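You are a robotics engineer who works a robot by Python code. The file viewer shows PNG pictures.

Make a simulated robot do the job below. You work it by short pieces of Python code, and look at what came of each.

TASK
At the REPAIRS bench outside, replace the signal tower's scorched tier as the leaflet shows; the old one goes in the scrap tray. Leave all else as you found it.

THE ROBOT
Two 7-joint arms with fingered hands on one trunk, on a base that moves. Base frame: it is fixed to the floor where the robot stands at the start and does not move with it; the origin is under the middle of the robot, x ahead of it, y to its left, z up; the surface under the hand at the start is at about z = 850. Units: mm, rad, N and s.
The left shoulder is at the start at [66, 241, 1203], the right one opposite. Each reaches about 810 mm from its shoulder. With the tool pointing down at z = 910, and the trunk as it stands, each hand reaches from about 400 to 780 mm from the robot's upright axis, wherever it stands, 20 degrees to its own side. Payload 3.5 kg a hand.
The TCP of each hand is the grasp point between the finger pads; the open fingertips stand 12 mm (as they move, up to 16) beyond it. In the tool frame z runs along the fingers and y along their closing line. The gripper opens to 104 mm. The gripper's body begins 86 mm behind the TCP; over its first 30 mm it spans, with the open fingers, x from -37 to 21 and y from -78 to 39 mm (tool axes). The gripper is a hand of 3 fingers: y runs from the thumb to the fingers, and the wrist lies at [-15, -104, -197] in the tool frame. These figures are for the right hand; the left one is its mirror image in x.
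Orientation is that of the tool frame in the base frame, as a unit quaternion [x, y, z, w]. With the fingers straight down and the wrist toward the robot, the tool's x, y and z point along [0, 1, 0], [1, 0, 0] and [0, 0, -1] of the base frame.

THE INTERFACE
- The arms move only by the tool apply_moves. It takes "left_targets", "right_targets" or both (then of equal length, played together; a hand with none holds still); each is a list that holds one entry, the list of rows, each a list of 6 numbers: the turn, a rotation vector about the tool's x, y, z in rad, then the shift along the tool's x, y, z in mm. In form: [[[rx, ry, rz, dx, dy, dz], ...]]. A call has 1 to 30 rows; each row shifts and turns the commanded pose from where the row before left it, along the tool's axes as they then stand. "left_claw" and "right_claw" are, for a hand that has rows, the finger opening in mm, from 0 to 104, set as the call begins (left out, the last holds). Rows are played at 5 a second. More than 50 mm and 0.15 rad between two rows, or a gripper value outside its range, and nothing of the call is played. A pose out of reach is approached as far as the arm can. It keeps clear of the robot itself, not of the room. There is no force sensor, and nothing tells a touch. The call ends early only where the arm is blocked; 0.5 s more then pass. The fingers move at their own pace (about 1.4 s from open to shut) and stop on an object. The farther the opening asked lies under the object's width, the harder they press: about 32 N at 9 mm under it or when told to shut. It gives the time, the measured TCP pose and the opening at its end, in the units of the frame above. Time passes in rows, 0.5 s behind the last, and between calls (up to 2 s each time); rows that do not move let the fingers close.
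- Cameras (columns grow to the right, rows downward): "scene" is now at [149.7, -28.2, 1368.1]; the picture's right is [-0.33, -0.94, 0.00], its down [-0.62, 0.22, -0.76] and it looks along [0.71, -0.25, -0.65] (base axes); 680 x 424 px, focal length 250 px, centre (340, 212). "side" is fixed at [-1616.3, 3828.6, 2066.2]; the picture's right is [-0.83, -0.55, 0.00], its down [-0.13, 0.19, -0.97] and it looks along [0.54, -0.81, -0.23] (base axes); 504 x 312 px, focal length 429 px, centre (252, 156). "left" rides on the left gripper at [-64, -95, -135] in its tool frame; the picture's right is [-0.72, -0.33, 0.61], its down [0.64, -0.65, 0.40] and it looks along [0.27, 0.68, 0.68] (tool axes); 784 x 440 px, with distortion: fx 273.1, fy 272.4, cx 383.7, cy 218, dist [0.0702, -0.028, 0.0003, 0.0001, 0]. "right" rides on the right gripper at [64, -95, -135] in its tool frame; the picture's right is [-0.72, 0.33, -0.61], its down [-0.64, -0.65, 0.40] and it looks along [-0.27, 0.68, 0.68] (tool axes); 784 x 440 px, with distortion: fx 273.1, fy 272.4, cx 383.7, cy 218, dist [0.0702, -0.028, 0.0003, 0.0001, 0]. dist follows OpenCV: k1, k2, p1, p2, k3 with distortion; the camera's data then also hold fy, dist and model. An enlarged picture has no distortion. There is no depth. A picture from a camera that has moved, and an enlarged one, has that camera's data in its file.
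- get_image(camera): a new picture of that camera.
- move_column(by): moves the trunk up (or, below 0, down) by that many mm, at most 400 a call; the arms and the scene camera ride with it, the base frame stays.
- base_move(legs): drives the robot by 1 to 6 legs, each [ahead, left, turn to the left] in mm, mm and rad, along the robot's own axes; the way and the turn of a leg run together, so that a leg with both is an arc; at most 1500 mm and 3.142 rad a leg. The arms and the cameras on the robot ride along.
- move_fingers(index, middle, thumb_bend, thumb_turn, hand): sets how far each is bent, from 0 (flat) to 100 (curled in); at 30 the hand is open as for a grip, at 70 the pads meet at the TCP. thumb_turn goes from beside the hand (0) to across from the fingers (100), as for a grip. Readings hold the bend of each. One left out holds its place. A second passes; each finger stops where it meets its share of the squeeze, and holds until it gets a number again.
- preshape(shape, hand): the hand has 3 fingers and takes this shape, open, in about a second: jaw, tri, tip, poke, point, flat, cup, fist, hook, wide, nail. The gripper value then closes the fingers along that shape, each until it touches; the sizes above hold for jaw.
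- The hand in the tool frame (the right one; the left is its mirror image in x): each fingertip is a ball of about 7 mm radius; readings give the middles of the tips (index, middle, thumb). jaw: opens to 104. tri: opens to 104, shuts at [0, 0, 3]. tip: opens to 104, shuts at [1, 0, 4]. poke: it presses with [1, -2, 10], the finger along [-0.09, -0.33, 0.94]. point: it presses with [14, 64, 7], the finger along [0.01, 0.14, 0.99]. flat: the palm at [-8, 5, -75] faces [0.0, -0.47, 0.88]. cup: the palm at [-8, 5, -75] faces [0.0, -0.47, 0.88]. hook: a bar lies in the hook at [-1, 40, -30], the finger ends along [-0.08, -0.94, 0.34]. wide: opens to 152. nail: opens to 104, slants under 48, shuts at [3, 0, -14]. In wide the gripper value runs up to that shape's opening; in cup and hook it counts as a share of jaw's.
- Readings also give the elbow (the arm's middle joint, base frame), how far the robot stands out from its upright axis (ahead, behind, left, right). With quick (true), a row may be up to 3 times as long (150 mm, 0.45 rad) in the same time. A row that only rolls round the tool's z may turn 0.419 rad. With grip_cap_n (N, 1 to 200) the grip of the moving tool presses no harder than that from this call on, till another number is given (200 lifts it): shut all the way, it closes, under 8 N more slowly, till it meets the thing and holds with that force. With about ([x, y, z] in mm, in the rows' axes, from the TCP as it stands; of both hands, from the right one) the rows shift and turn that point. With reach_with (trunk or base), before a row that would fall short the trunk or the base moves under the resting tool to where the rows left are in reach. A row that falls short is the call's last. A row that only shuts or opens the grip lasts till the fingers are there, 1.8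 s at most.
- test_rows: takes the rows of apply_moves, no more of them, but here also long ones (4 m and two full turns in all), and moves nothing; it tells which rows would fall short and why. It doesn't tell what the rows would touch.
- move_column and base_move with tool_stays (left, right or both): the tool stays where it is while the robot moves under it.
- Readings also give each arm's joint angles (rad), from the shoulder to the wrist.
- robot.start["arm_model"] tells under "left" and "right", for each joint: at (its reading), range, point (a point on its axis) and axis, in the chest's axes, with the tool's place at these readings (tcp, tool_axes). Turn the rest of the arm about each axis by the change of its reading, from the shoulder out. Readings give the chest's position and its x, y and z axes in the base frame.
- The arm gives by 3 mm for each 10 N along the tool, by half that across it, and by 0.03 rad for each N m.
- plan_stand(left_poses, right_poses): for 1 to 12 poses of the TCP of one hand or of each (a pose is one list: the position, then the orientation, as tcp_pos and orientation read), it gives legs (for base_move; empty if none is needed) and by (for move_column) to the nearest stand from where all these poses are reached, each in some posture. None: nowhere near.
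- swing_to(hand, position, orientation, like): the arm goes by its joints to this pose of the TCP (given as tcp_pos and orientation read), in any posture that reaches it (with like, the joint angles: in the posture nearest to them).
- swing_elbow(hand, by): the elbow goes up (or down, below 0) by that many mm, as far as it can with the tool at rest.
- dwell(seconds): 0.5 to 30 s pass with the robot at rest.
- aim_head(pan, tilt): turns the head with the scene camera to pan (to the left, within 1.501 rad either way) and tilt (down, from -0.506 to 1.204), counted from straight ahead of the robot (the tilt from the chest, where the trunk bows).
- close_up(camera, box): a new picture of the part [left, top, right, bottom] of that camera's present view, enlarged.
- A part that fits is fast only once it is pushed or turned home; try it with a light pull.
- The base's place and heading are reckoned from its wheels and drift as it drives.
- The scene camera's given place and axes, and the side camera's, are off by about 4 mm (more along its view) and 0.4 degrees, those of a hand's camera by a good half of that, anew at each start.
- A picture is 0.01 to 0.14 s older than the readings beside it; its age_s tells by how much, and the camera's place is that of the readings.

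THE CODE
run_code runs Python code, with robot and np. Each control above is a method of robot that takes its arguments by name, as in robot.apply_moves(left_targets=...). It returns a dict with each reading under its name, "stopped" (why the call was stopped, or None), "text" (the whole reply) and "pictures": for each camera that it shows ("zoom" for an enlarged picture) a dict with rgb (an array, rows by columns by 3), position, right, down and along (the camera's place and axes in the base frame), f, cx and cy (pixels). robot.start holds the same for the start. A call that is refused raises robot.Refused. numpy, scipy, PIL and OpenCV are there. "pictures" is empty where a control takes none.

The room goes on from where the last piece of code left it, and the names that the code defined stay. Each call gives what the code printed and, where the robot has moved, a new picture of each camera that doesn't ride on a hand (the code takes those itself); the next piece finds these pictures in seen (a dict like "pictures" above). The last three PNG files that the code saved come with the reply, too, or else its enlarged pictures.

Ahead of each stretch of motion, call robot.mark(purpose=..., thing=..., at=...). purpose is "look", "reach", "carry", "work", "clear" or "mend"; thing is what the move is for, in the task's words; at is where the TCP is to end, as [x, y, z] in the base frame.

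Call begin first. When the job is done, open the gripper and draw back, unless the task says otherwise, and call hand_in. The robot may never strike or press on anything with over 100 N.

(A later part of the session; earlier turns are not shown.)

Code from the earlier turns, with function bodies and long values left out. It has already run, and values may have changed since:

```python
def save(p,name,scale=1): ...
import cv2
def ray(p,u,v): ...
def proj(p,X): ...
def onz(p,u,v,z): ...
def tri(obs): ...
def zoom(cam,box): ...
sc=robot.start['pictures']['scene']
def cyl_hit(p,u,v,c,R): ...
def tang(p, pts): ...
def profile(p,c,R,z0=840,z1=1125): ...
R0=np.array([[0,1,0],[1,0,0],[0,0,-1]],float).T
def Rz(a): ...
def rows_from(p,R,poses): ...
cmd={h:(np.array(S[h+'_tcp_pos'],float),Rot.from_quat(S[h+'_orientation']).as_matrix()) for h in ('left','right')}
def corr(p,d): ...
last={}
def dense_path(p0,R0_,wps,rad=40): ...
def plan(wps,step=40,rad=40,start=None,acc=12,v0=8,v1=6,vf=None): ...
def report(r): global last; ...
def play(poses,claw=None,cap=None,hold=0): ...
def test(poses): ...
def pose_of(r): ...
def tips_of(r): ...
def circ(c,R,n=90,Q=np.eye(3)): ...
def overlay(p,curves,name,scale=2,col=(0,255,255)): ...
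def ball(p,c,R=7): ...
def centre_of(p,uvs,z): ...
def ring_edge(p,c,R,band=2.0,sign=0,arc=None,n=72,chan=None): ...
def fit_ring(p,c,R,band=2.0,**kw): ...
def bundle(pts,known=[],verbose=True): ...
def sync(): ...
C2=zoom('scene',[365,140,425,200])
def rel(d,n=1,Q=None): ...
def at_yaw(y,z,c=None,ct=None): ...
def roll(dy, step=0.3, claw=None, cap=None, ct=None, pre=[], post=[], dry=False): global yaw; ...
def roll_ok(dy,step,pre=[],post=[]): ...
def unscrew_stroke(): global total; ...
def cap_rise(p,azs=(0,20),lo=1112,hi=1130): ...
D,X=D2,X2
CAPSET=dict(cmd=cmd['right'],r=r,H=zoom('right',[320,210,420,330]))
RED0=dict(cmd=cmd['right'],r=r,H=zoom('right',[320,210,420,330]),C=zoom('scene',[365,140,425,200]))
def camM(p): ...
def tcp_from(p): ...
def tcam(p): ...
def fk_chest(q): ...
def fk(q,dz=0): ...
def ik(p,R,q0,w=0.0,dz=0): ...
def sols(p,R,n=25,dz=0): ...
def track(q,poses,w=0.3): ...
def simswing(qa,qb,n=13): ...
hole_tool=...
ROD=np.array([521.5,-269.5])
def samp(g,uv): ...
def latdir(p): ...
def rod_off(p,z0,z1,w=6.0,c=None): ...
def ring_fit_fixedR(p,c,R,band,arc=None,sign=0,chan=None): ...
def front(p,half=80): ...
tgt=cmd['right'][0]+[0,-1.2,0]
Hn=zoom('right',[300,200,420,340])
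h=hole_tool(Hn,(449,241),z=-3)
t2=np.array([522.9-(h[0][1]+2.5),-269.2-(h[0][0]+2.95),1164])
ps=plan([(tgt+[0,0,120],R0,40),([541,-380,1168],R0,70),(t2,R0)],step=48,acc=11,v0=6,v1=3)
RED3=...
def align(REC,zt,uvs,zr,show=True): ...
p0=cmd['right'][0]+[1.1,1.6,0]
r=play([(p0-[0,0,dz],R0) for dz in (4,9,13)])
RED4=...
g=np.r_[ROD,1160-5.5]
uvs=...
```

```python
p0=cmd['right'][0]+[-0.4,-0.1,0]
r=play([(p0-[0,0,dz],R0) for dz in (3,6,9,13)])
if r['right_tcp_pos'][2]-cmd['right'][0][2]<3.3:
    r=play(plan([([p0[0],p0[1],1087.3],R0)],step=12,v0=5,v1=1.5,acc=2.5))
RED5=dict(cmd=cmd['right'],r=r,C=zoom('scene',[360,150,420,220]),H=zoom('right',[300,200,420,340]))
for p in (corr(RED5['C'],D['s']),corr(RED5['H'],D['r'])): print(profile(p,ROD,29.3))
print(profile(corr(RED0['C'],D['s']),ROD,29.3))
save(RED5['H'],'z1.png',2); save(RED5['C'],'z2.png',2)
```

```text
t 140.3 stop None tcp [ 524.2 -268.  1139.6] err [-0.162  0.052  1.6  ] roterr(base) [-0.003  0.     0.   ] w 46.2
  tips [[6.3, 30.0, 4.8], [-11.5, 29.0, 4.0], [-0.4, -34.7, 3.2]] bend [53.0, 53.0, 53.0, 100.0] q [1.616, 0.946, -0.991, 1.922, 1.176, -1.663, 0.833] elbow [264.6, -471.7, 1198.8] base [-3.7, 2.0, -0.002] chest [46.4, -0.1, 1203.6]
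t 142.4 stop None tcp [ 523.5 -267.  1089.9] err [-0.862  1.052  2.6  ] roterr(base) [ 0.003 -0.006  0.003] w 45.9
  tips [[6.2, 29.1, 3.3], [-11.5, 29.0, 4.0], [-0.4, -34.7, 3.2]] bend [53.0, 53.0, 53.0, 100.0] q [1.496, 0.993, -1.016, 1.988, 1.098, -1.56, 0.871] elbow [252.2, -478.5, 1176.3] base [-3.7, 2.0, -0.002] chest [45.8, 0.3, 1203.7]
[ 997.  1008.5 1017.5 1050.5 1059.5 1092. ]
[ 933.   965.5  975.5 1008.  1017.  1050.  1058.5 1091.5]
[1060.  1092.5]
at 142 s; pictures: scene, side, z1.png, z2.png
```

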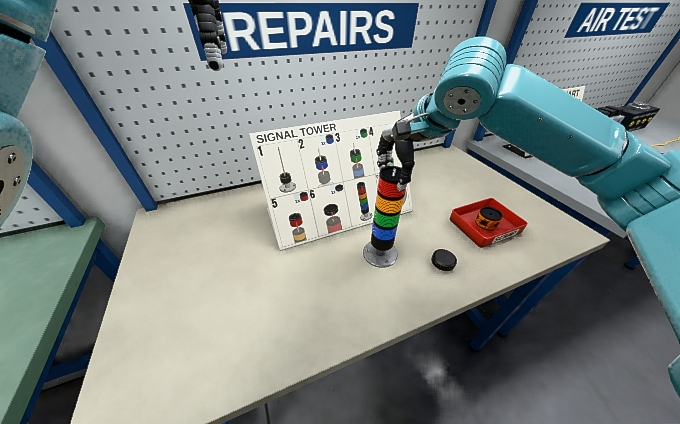

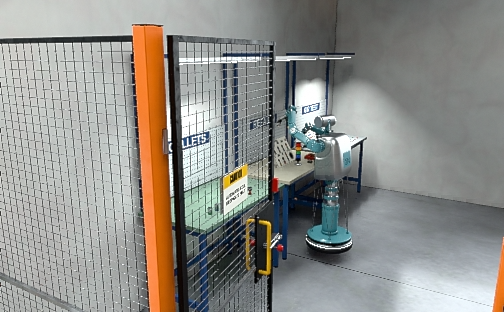

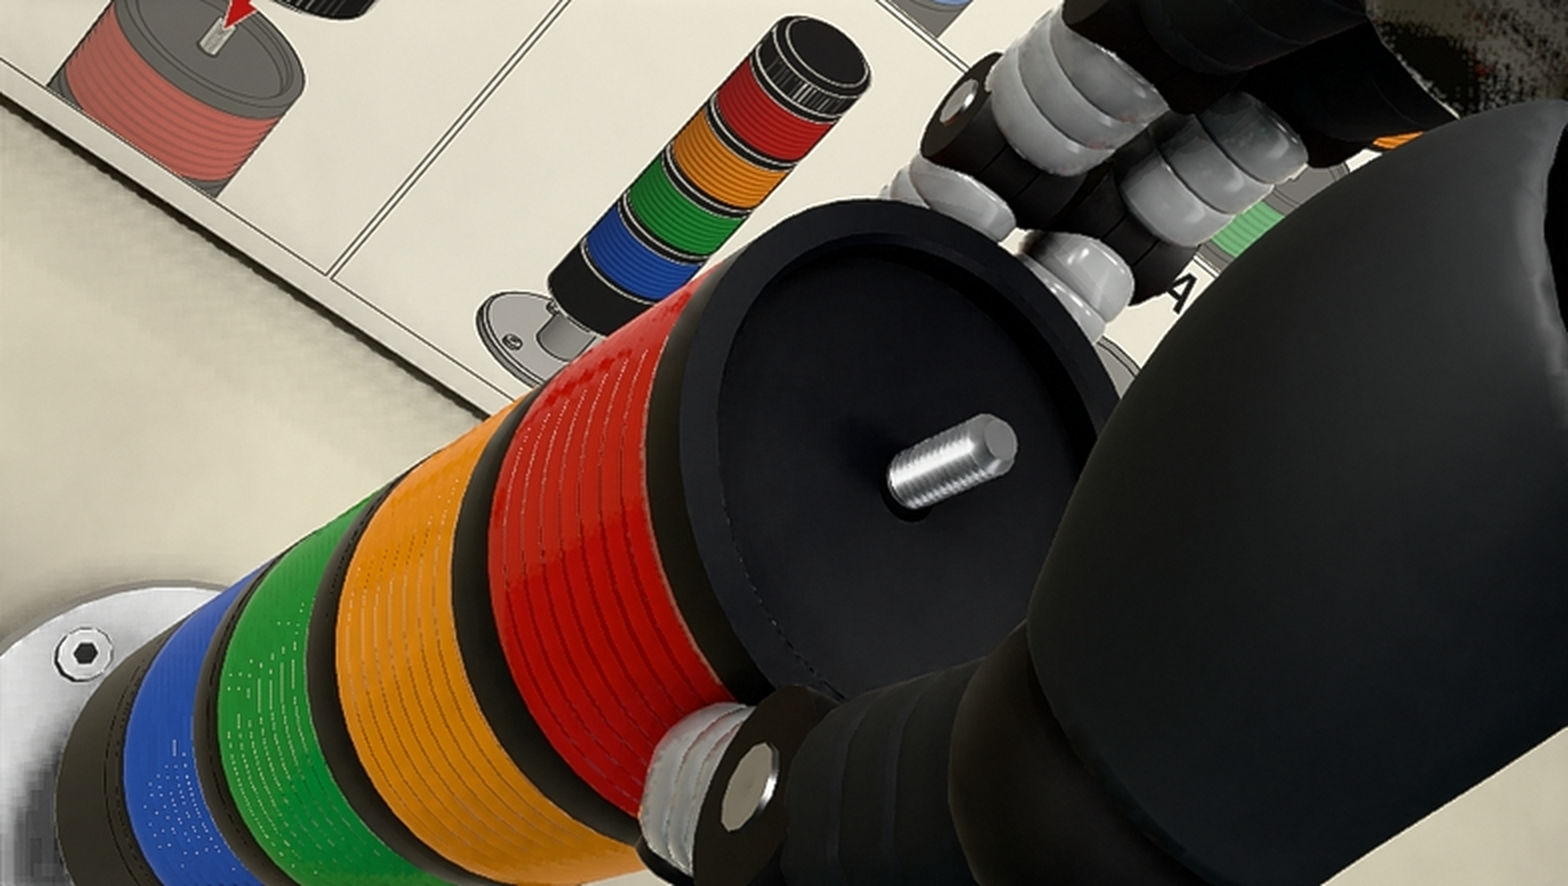

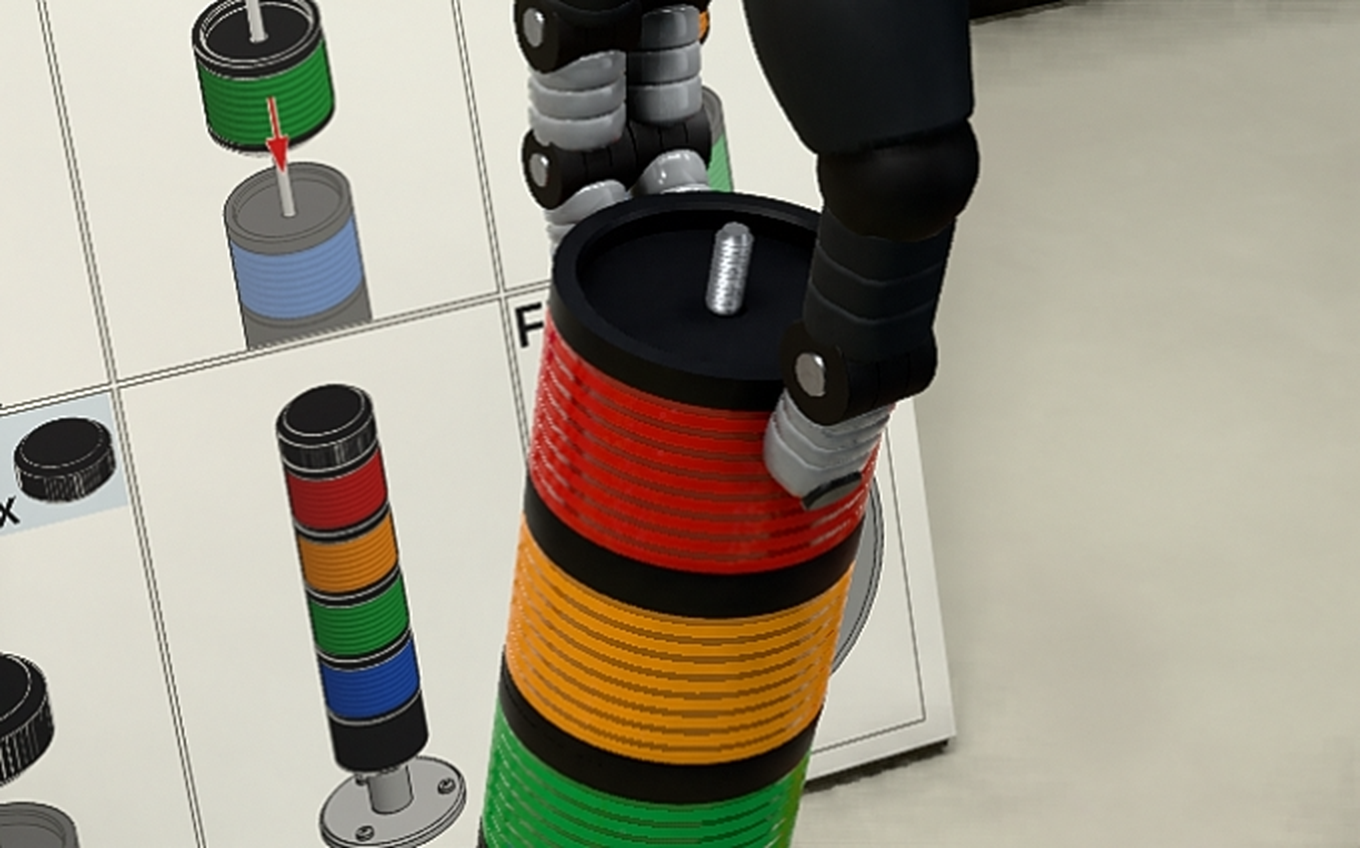

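```python
a=proj(sc,[444,-405,868])[0]
Cc=zoom('scene',[a[0]-22,a[1]-20,a[0]+22,a[1]+20]); p=corr(Cc,D['s'])
o=fit_ring(p,[444,-405.5,873.7],23.6,2.5); print(o)
b=ring_fit_fixedR(p,[444,-405.5,855],29.2,2.5,arc=lambda a:abs((a-np.arctan2(377,-294)+np.pi)%(2*np.pi)-np.pi)<1.4); print(b)
overlay(p,[circ(*o[:2]),circ(b[0],29.2)],'z1.png')
q=tcam(CAPSET['H2']); oc=fit_ring(q,[-3.5,-2,-6.4],23.5,2.5); print('cap in tool at set',oc)
print([l for l in last['text'].split('\n') if 'allow' in l])
p0=cmd['right'][0]
def chk(poses): print(robot.test_rows(right_targets=[rows_from(*cmd['right'],poses)])['text'].split('\n')[0])
for y0,y1,y2 in ((0.7,2.2,-2.0),(0.7,2.0,-1.8),(0,2.3,-2.2)):
    chk([(p0+[0,0,35],R0),(np.array([470,-390,1100]),Rz(y0/2)@R0),(np.array([445,-404,866]),Rz(y0)@R0),(np.array([460,-390,1050]),Rz((y0+y1)/2)@R0),(np.array([521,-269,1140]),Rz(y1)@R0),(np.array([521,-269,1114]),Rz(y1)@R0),(np.array([521,-269,1114]),R0),(np.array([521,-269,1114]),Rz(y2)@R0)])
```

```text
(array([ 443.676, -407.407,  873.7  ]), np.float64(24.540277618575722), np.float64(0.580278495685068), array([371.143, 207.871]))
(array([ 441.798, -403.874,  855.   ]), np.float64(0.27879379184035))
cap in tool at set (array([-1.649, -0.515, -6.4  ]), np.float64(23.606664258323264), np.float64(0.5587543622113778), array([436.315, 224.104]))
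["right joints allow a turn about the tool's z of: [2.618, -2.443]"]
every row is in reach
every row is in reach
every row is in reach
at 142 s; pictures: scene, side, z1.png
```

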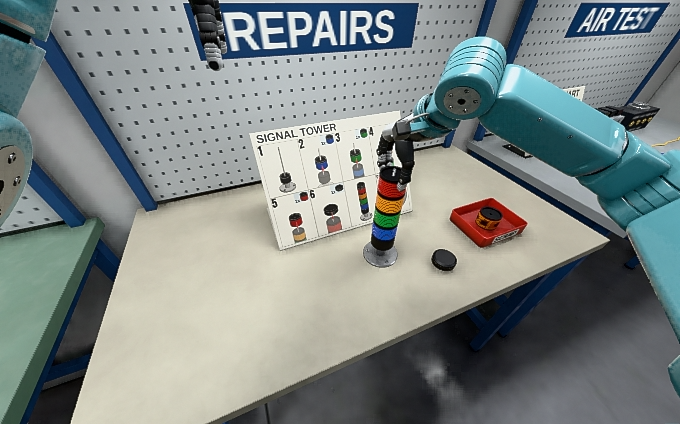

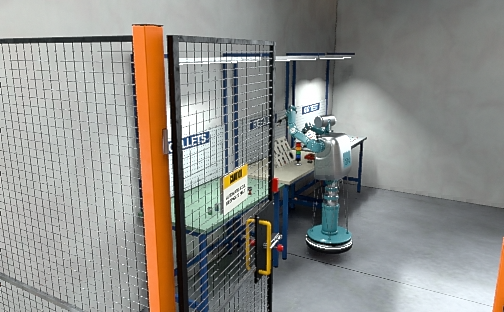

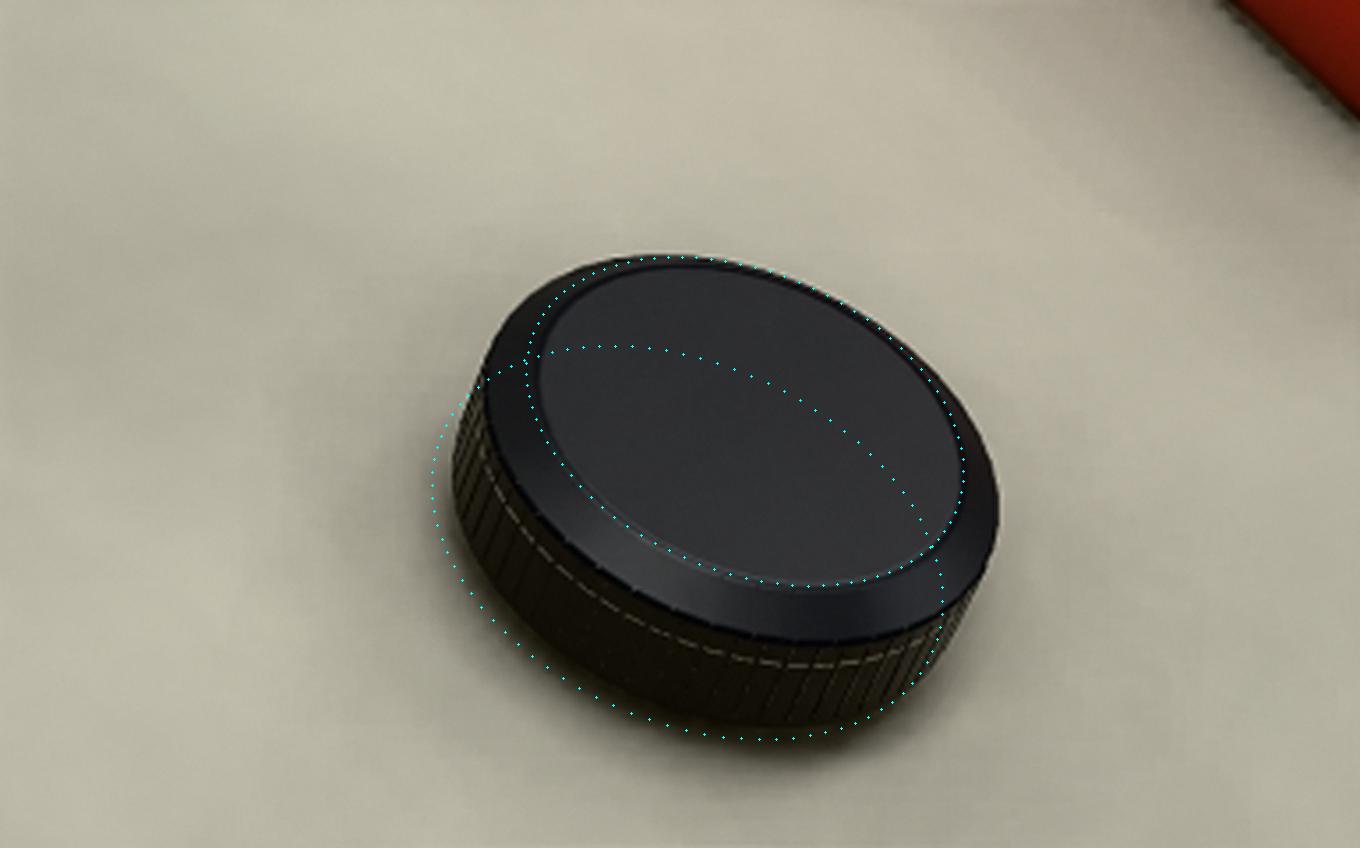

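```python
capxy=np.array([443.7,-406.3]); c_tool=np.array([-2.6,-2.2,0])
Qp=Rz(0.7)@R0
tgt=np.r_[capxy-(Qp@c_tool)[:2],903]
p0=cmd['right'][0]
ps=plan([(p0+[0,0,32],R0,18),([470,-385,1115],Rz(0.25)@R0,60),([tgt[0],tgt[1],1000],Rz(0.6)@R0,50),(tgt,Qp)],step=46,acc=11,v0=6,v1=5)
print([tuple(map(int,q.round(0))) for q,Q in ps])
if test(ps):
    robot.mark(purpose='clear',thing='red tier',at=list(p0+[0,0,32]))
    r=play([],claw=86,hold=1)
    robot.mark(purpose='reach',thing='tower cap',at=[tgt[0],tgt[1],866])
    r=play(ps)
    Hn=zoom('right',[280,220,400,350]); q=tcam(Hn)
    zt=r['right_tcp_pos'][2]-873.7
    oc=fit_ring(q,[-2.6,-2.2,zt],23.5,3.0,sign=-1); print(oc)
    overlay(q,[circ(*oc[:2])],'z1.png')
    TOP0=dict(C=zoom('scene',[365,140,425,200]),L=zoom('left',[700,60,784,220])); save(TOP0['L'],'z2.png',1.5)
```

```text
[(524, -268, 1098), (521, -275, 1117), (511, -297, 1118), (493, -335, 1117), (474, -372, 1103), (463, -388, 1079), (454, -396, 1046), (448, -400, 1015), (445, -402, 981), (444, -403, 951), (444, -403, 927), (444, -403, 912), (444, -403, 903)]
13 rows: every row is in reach
t 143.7 stop None tcp [ 521.6 -267.1 1087. ] err [-2.762  0.952 -0.3  ] roterr(base) [0. 0. 0.] w 87.0
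  tips [[6.9, 49.7, 4.1], [-11.2, 50.1, 4.3], [0.7, -51.5, 3.1]] bend [37.0, 37.0, 37.0, 98.0] q [1.491, 0.993, -1.019, 1.991, 1.1, -1.562, 0.873] elbow [249.6, -480.4, 1175.6] base [-3.7, 2.0, -0.002] chest [46.2, -0.0, 1203.6]
t 146.7 stop None tcp [ 443.1 -402.2  902.7] err [-0.608  0.694 -0.3  ] roterr(base) [-0.003  0.004 -0.   ] w 87.2
  tips [[6.4, 49.9, 3.9], [-11.2, 50.1, 4.3], [0.7, -51.5, 3.1]] bend [37.0, 37.0, 37.0, 98.0] q [0.976, 1.489, -1.141, 1.812, 1.78, -0.721, -0.559] elbow [110.8, -539.6, 1179.3] base [-3.7, 2.0, -0.002] chest [45.7, -1.2, 1204.4]
(array([-5.766, -3.411, 29.   ]), np.float64(24.022140908404236), np.float64(0.05008241510215683), array([442.583, 242.084]))
at 147 s; pictures: scene, side, z1.png, z2.png
```

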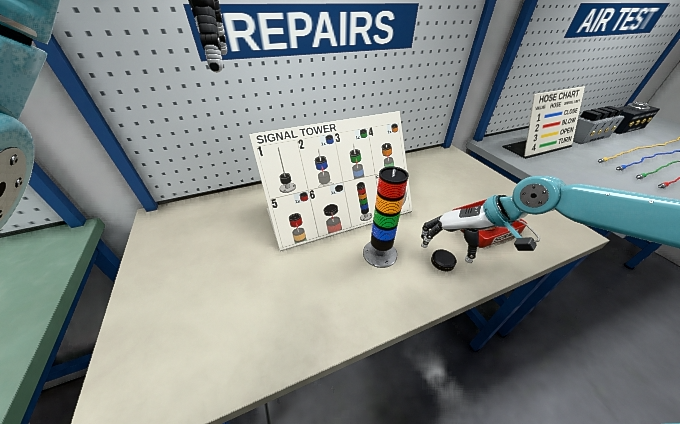

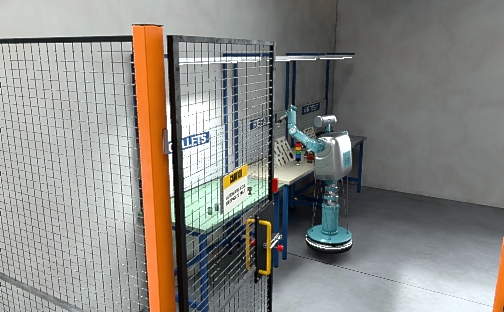

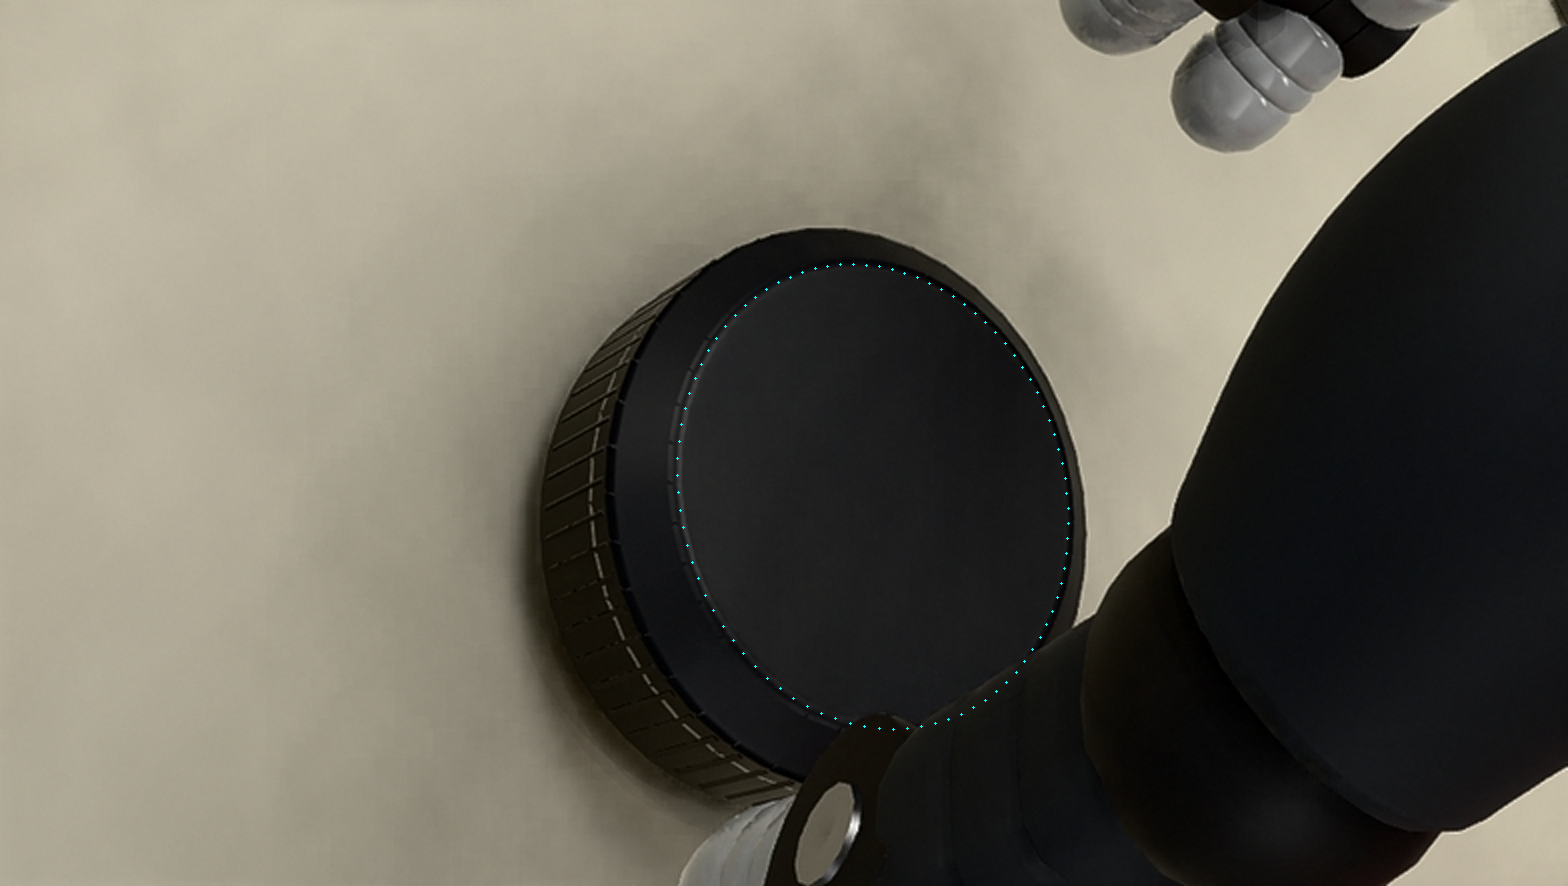

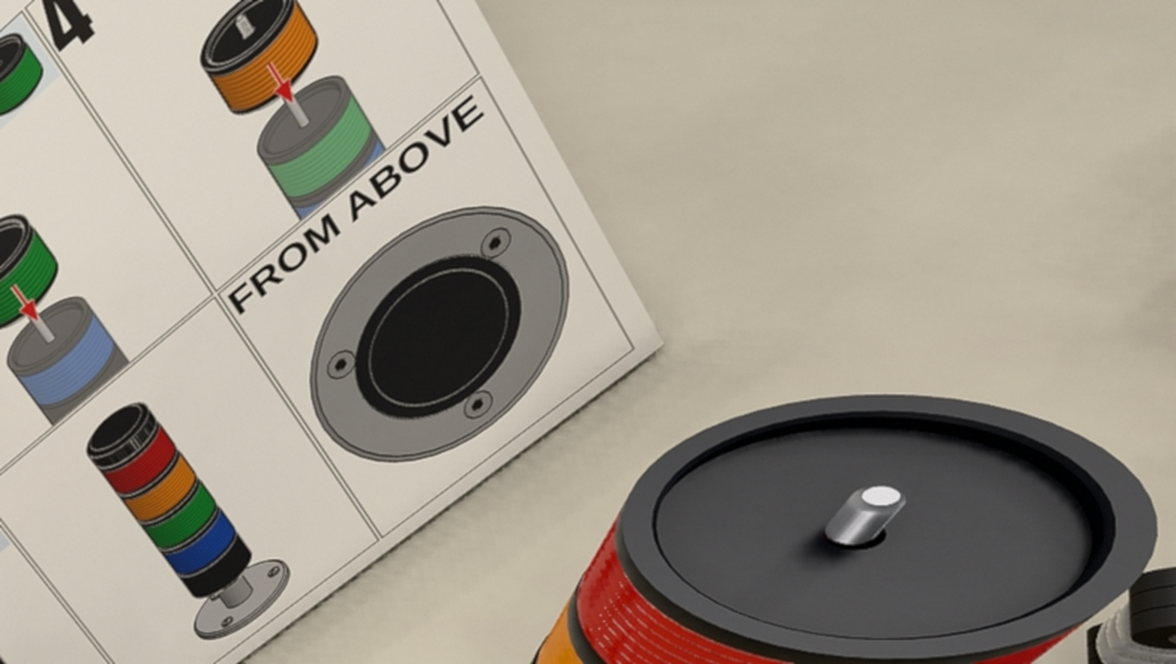

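```python
tgt=cmd['right'][0]+Qp@np.array([-2.0,-1.5,0]); tgt[2]=867
robot.mark(purpose='reach',thing='tower cap',at=list(tgt))
r=play(plan([(tgt,Qp)],step=16,v0=8,v1=3,acc=6),claw=78)
Hn=zoom('right',[320,210,420,330]); save(Hn,'z1.png',1.5); save(CAPSET['H2'],'z2.png',1.5)
a=proj(sc,[444,-405,875])[0]; Cc=zoom('scene',[a[0]-28,a[1]-25,a[0]+28,a[1]+25]); save(Cc,'z3.png',2)
```

```text
t 148.0 stop None tcp [ 443.4 -405.3  868.5] err [-0.449  0.09   1.5  ] roterr(base) [-0.005  0.004 -0.   ] w 77.0
  tips [[6.3, 45.6, 3.7], [-10.5, 45.1, 3.5], [-0.2, -46.7, 3.3]] bend [40.0, 40.0, 40.0, 99.0] q [0.915, 1.45, -1.173, 1.756, 1.791, -0.644, -0.623] elbow [119.2, -539.1, 1166.3] base [-3.7, 2.0, -0.002] chest [45.8, -1.2, 1204.4]
at 148 s; pictures: scene, side, z1.png, z2.png, z3.png
```

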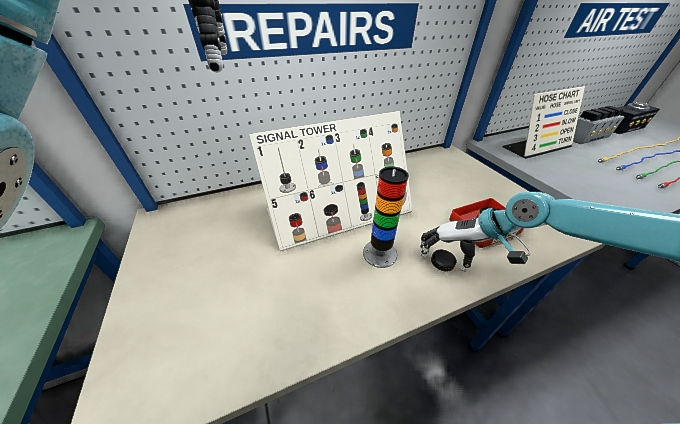

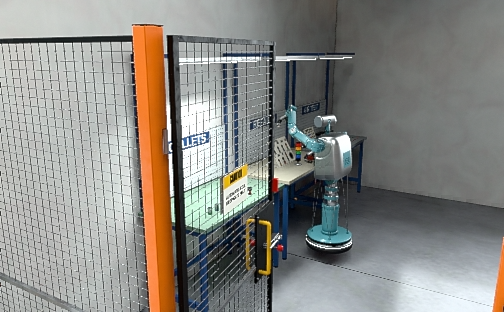

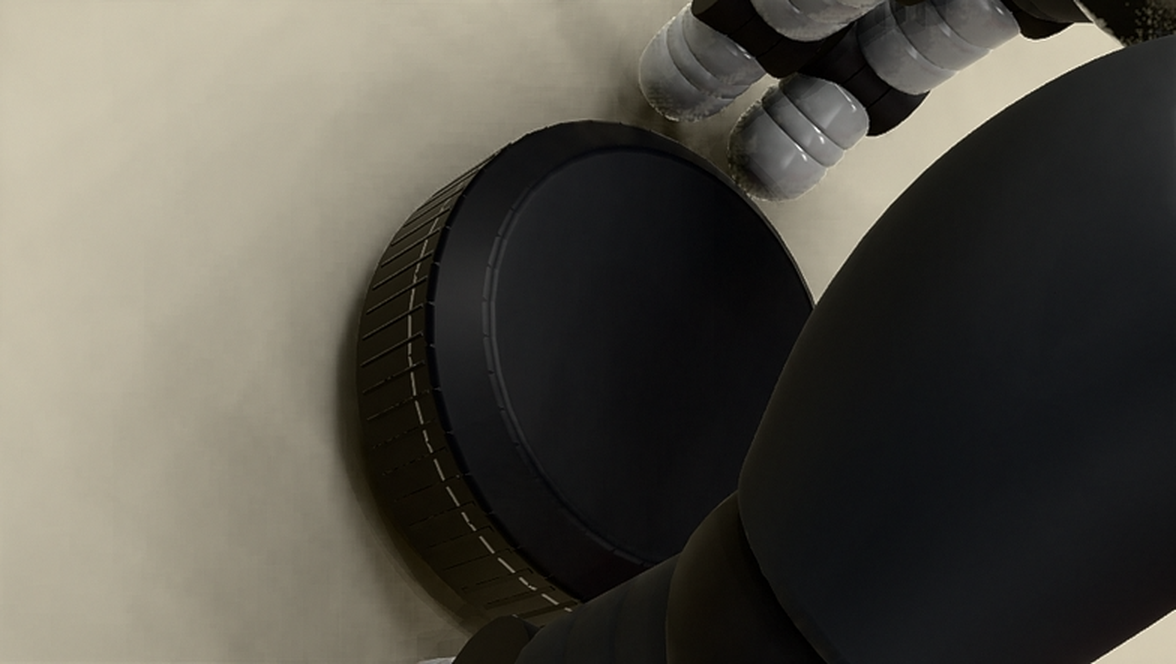

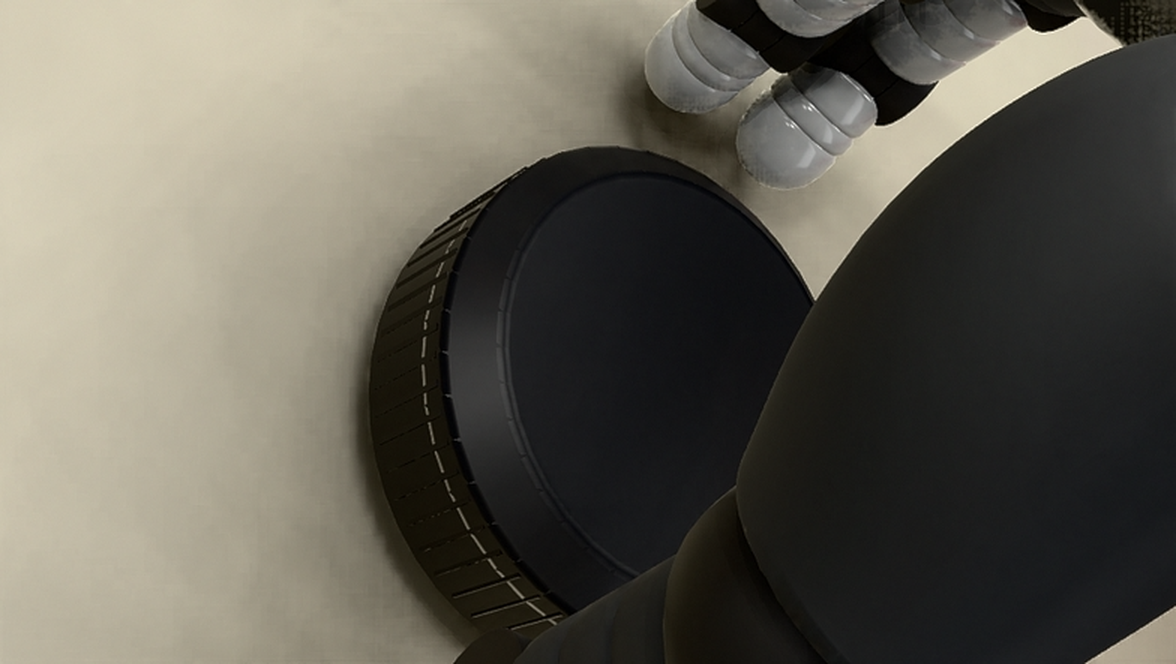

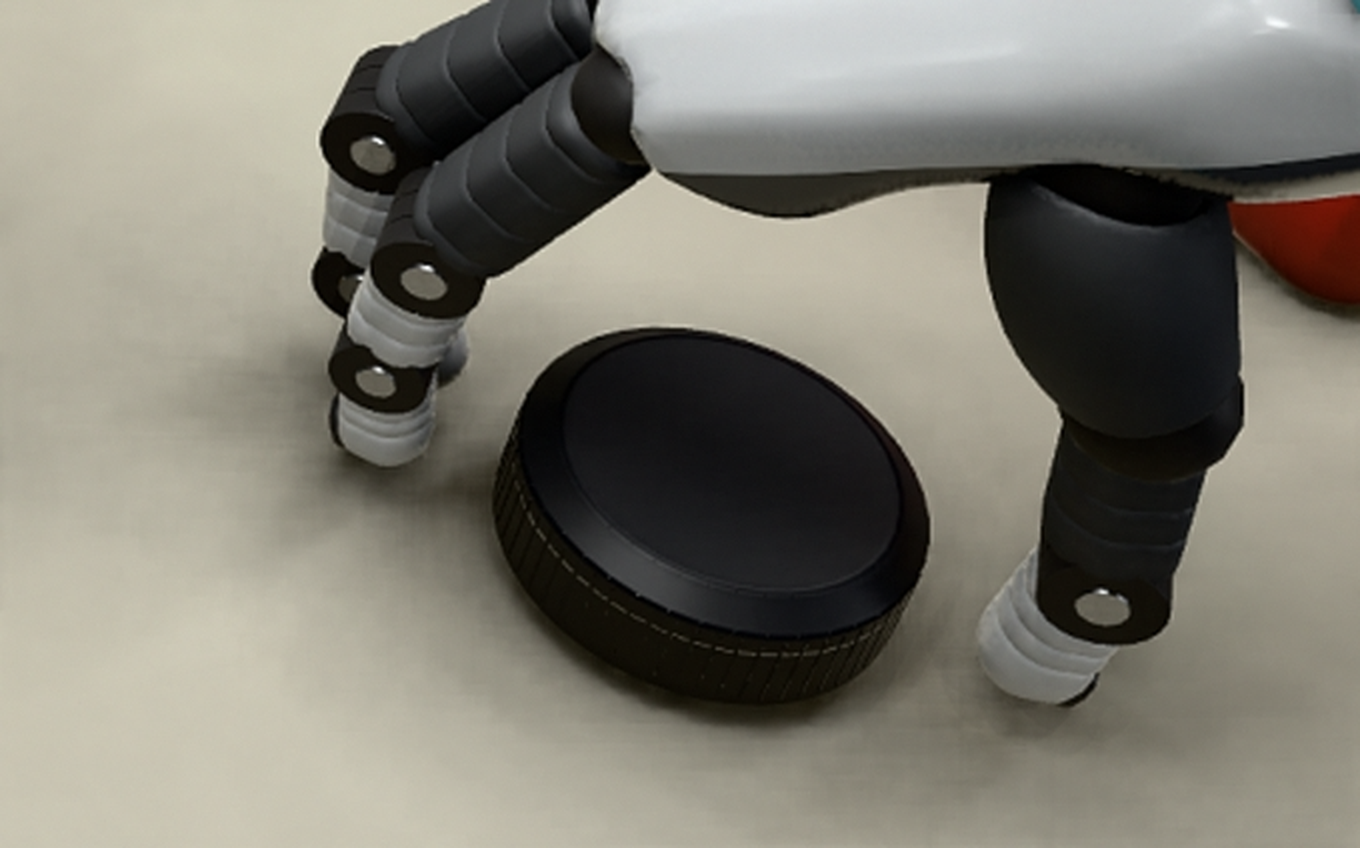

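```python
robot.mark(purpose='work',thing='tower cap',at=list(tgt))
r=play([],claw=0,cap=20,hold=1)
CG=dict(r=r,H=zoom('right',[320,210,420,330]))
c_tool=np.array([-2.4,-2.0,0]); yaw=2.2; Qt=Rz(yaw)@R0
t2=np.r_[ROD-(Qt@c_tool)[:2],1136]
ps=plan([(tgt+[0,0,60],Rz(0.8)@R0,30),([470,-375,1145],Rz(1.75)@R0,70),(t2,Qt)],step=46,acc=11,v0=6,v1=3)
print(t2,[tuple(map(int,q.round(0))) for q,Q in ps])
if test(ps):
    robot.mark(purpose='carry',thing='tower cap',at=[t2[0],t2[1],1115])
    r=play(ps)
    CP1=dict(cmd=cmd['right'],r=r,C=zoom('scene',[365,135,425,195]),L=zoom('left',[700,60,784,220]),H=zoom('right',[300,200,420,340]))
    save(CP1['H'],'z1.png',2); save(CP1['C'],'z2.png',2); save(CP1['L'],'z3.png',2)
```

```text
t 149.5 stop None tcp [ 443.4 -405.5  868.5] err [-0.449 -0.11   1.5  ] roterr(base) [-0.004  0.006 -0.   ] w 49.6
  tips [[5.6, 30.8, 3.7], [-10.4, 32.4, 3.8], [-0.7, -33.9, 3.3]] bend [51.0, 51.0, 50.0, 100.0] q [0.915, 1.45, -1.173, 1.756, 1.791, -0.644, -0.623] elbow [119.2, -539.1, 1166.3] base [-3.7, 2.0, -0.002] chest [45.8, -1.3, 1204.4]
[ 518.383 -269.295 1136.   ] [(444, -405, 878), (444, -405, 900), (445, -404, 932), (447, -402, 951), (449, -400, 969), (452, -396, 993), (455, -393, 1018), (458, -389, 1043), (461, -386, 1067), (463, -383, 1087), (466, -379, 1101), (469, -373, 1113), (478, -357, 1130), (489, -333, 1139), (500, -309, 1139), (508, -293, 1138), (513, -281, 1137), (517, -273, 1136), (518, -269, 1136)]
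19 rows: every row is in reach
t 153.6 stop None tcp [ 516.6 -268.4 1135.7] err [-1.783  0.895 -0.3  ] roterr(base) [-0.002 -0.001 -0.003] w 46.0
  tips [[5.6, 30.8, 3.7], [-10.9, 29.6, 4.0], [0.4, -34.3, 3.1]] bend [52.0, 52.0, 55.0, 100.0] q [1.874, 0.6, -1.414, 0.862, 2.189, -2.018, -1.681] elbow [322.7, -385.3, 1256.5] base [-3.7, 2.0, -0.002] chest [44.7, 0.6, 1207.1]
at 154 s; pictures: scene, side, z1.png, z2.png, z3.png
```

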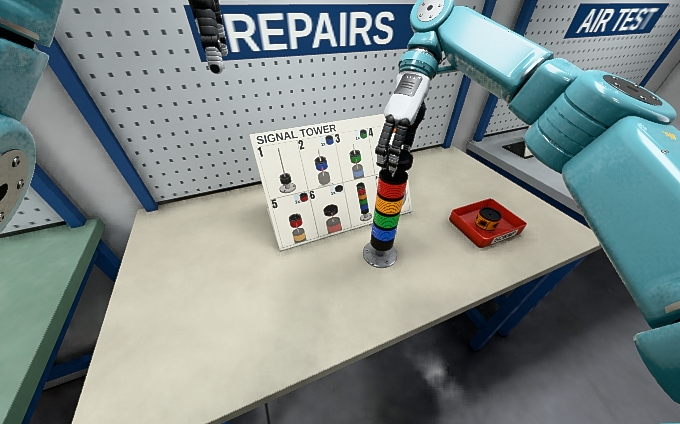

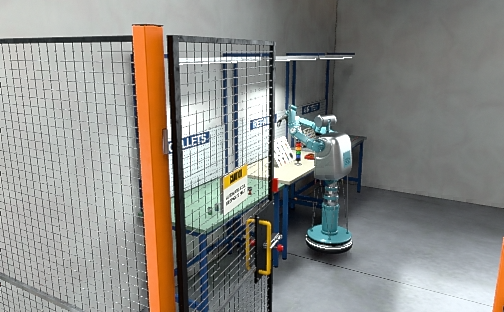

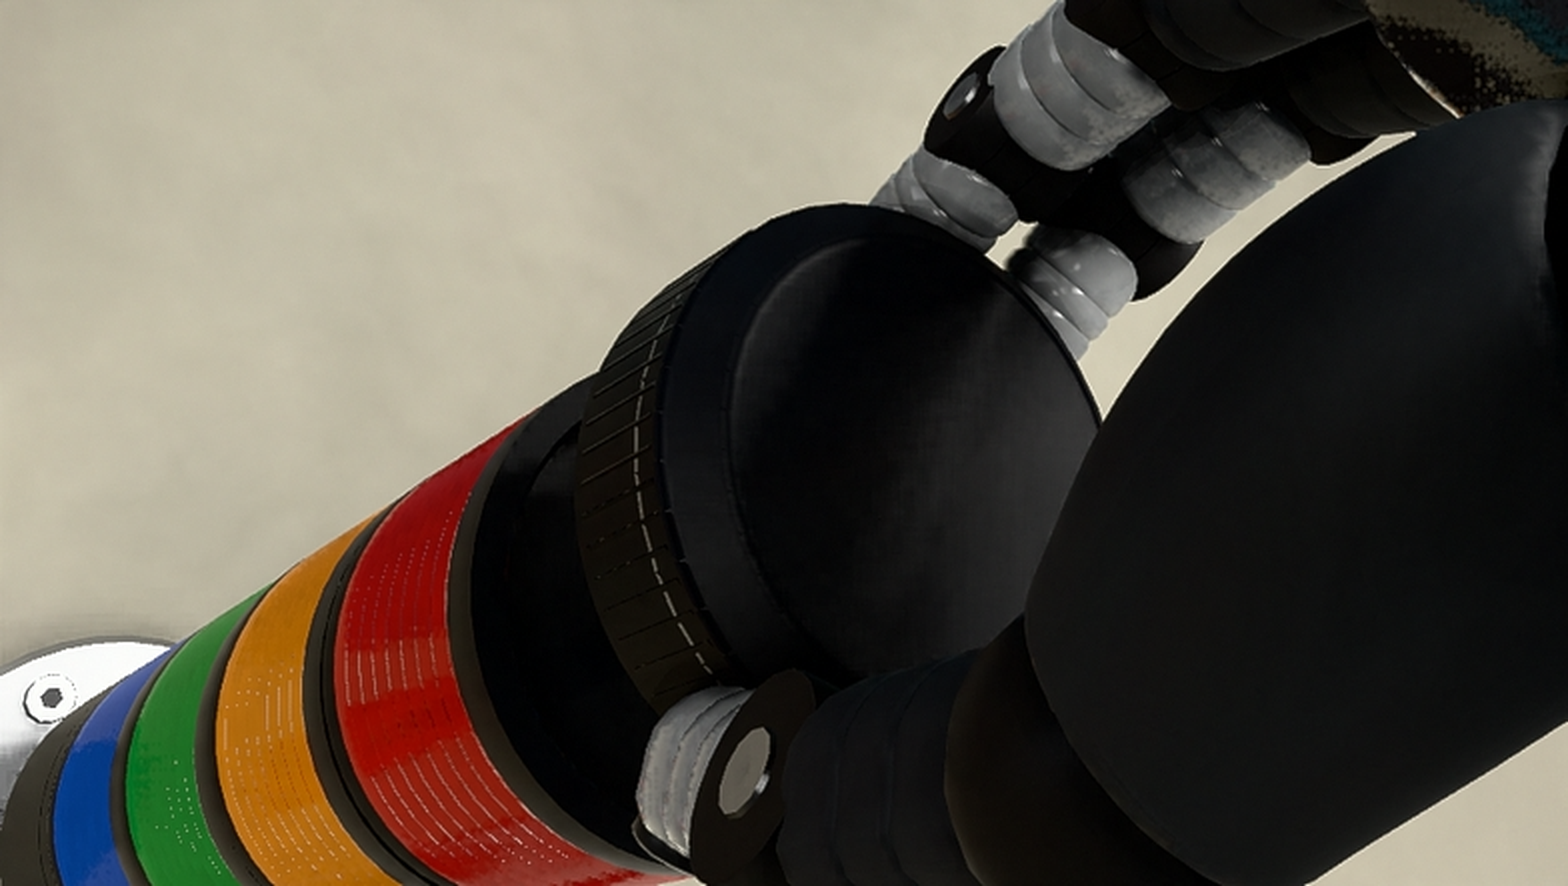

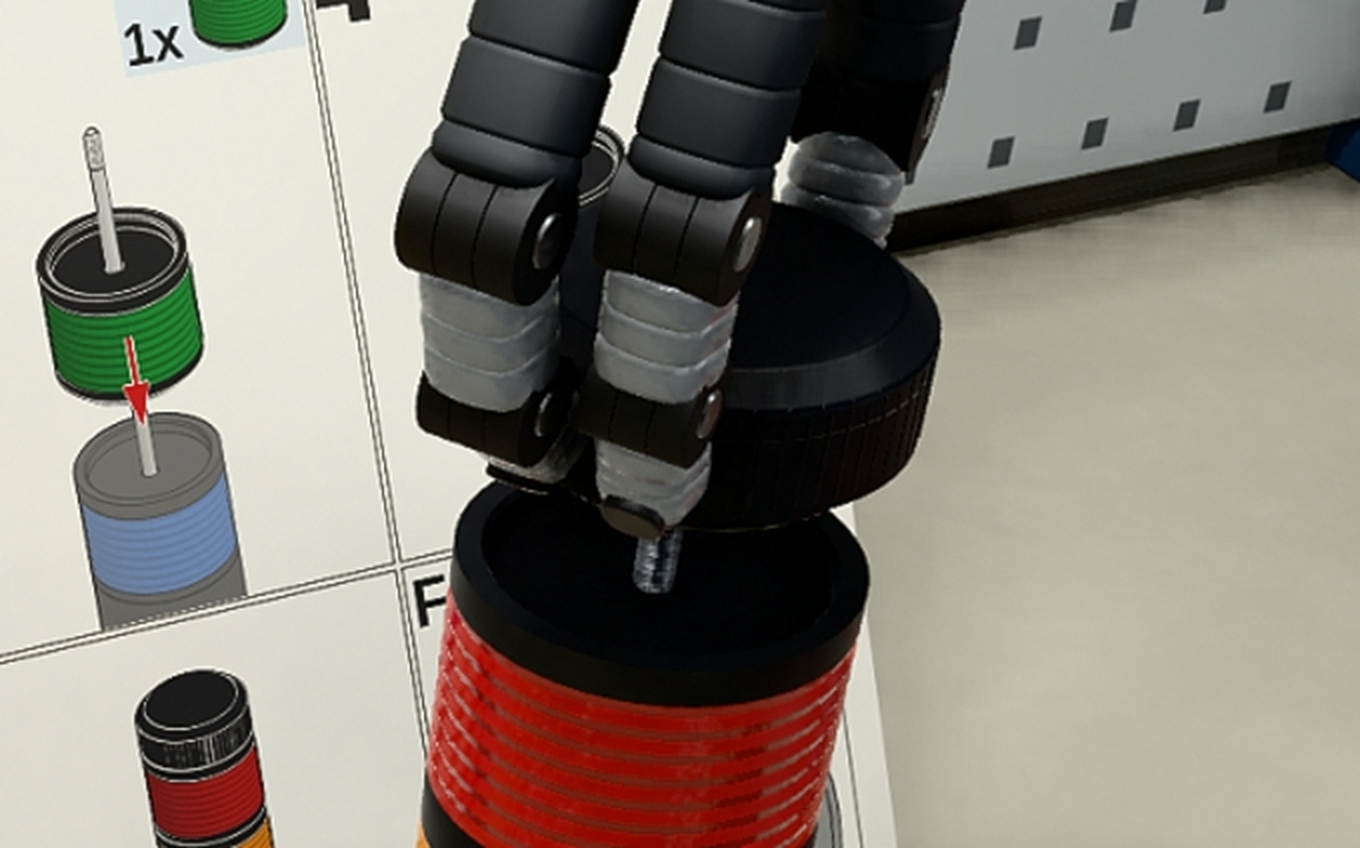

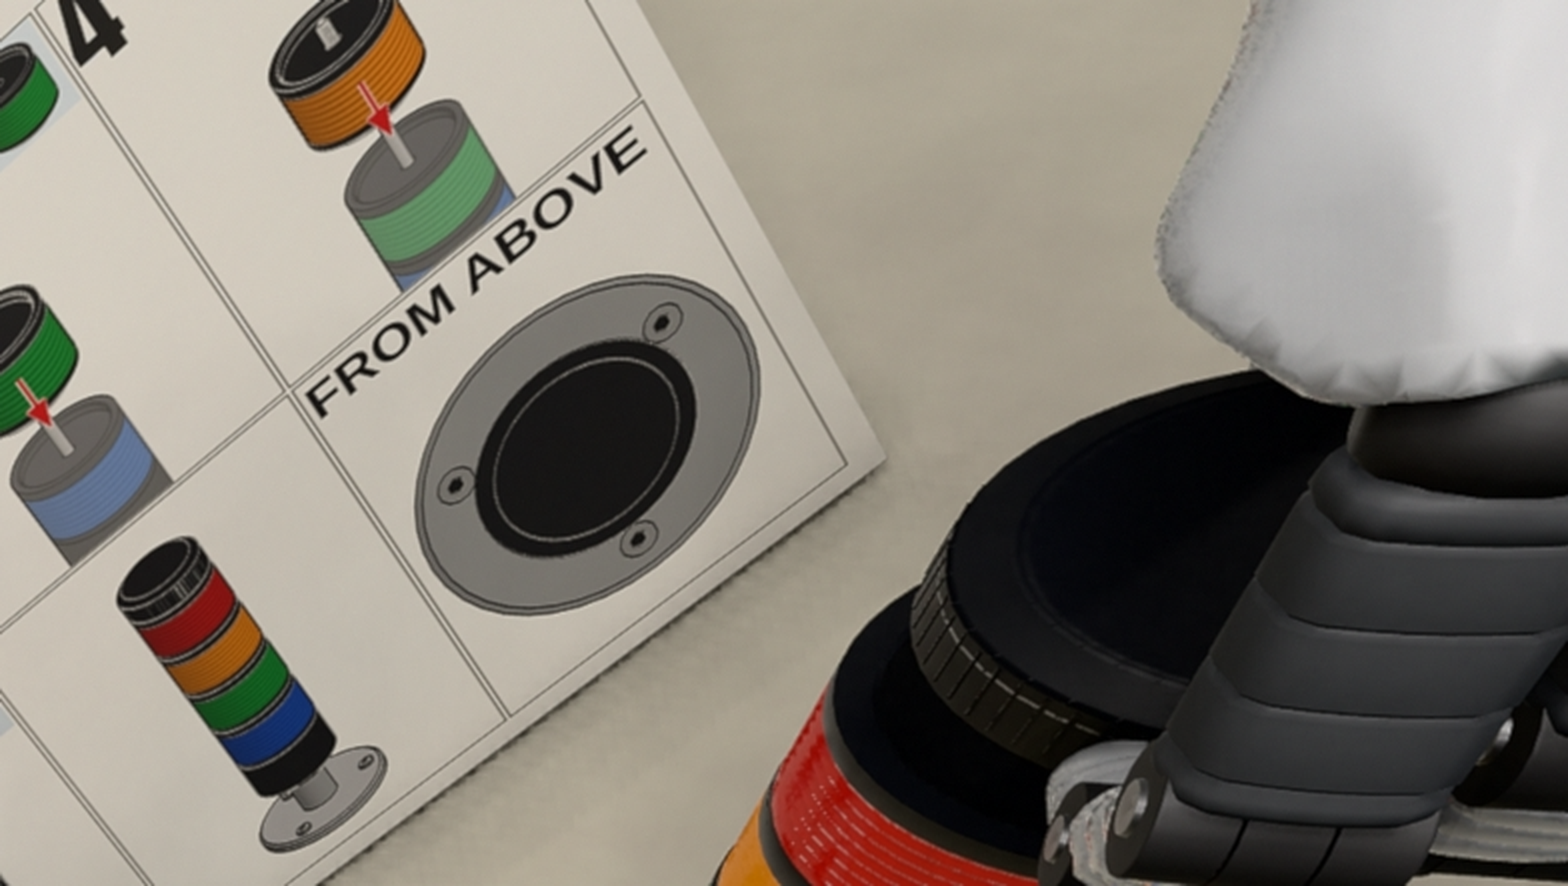

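```python
def sil(p,side,z0,z1,R=29,w=6):
    n,d=latdir(p); dist=np.linalg.norm(ROD-p['position'][:2]); al=np.arcsin(R/dist)
    m=side*n*np.cos(al)-d*np.sin(al)   # outward normal at the tangent
    g=cv2.GaussianBlur(p['rgb'].astype(np.float32),(0,0),0.6); s=np.arange(R-w,R+w,0.05); out=[]
    for z in np.arange(z0,z1,1.0):
        uv=proj(p,np.r_[ROD,z]+s[:,None]*m)
        if uv.min()<1 or uv[:,0].max()>g.shape[1]-2 or uv[:,1].max()>g.shape[0]-2: continue
        v=samp(g,uv)[:,2]; dd=np.convolve(np.gradient(v),np.ones(5)/5,'same'); out.append((z,s[np.argmax(dd[3:-3])+3]))
    out=np.array(out); return out,m
def cap_align(REC,zt,show=True):
    A=[];B=[]
    for k,cam,side in (('C','s',-1),('H','r',1),('L','l',1)):
        p=corr(REC[k],D[cam]); a,m=sil(p,side,zt-16,zt-5); b,_=sil(p,side,1064,1090)
        pa=np.polyfit(a[:,0]-zt,a[:,1],1)
        print(k,'cap %.2f (mad %.2f slope %.3f) red %.2f (mad %.2f)'%(np.median(a[:,1]),np.median(abs(a[:,1]-np.median(a[:,1]))),pa[0],np.median(b[:,1]),np.median(abs(b[:,1]-np.median(b[:,1])))),'m',m[:2])
        A.append(np.r_[m[:2],1]); B.append(np.median(a[:,1])-np.median(b[:,1]))
        if show: overlay(p,[np.array([np.r_[ROD,z]+s*m for z,s in np.r_[a,b]])],'a%s.png'%k)
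    A=np.array(A);B=np.array(B)
    x=np.linalg.lstsq(A[:,:2],B-0.2,rcond=None)[0]; print('offset vs red',x,'res',A[:,:2]@x-B+0.2); return x
x=cap_align(CP1,1141.5)
p=corr(CP1['C'],D['s']); print('rod',np.median(rod_off(p,1095,1101)[:,1]),[np.median(sil(p,s,1064,1090)[0][:,1]) for s in (1,-1)])
p=corr(TOP0['L'],D['l']); print('red vs rod', fit_ring(p,np.r_[ROD,1099.3]+[0,1,0],29,1.5), onz(p,882/1.5,495/1.5,1108))
p=corr(TOP0['C'],D['s']); print('red vs rod', fit_ring(p,np.r_[ROD,1099.3],29,1.5), np.median(rod_off(p,1096,1105)[:,1]))
p=corr(C2,D['s']); print('first cap', np.median(sil(p,1,1102,1113)[0][:,1]), np.median(sil(p,1,1064,1090)[0][:,1]))
print(cap_rise(CP1['C'],(10,25),1130,1139.9) if False else '')
```

```text
C cap 32.10 (mad 0.00 slope -0.001) red 29.60 (mad 0.05) m [-0.601 -0.799]
H cap 30.80 (mad 0.00 slope -0.006) red 27.20 (mad 0.00) m [-0.97  -0.243]
L cap 25.50 (mad 0.00 slope -0.007) red 28.45 (mad 0.03) m [0.913 0.409]
offset vs red [-3.378 -0.315] res [-0.017 -0.047 -0.061]
rod -0.2000000000000135 [np.float64(32.275000000000134), np.float64(29.600000000000094)]
red vs rod (array([ 520.2  , -267.709, 1099.3  ]), np.float64(28.978110724042878), np.float64(0.04730958209571767), array([576.456, 348.182])) [ 521.068 -268.39  1108.   ]
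red vs rod (array([ 519.444, -269.051, 1099.3  ]), np.float64(28.93835624247494), np.float64(0.08592311936070196), array([331.663, 238.317])) -0.35000000000001297
first cap 28.950000000000085 32.42500000000014
at 154 s; pictures: aC.png, aH.png, aL.png
```

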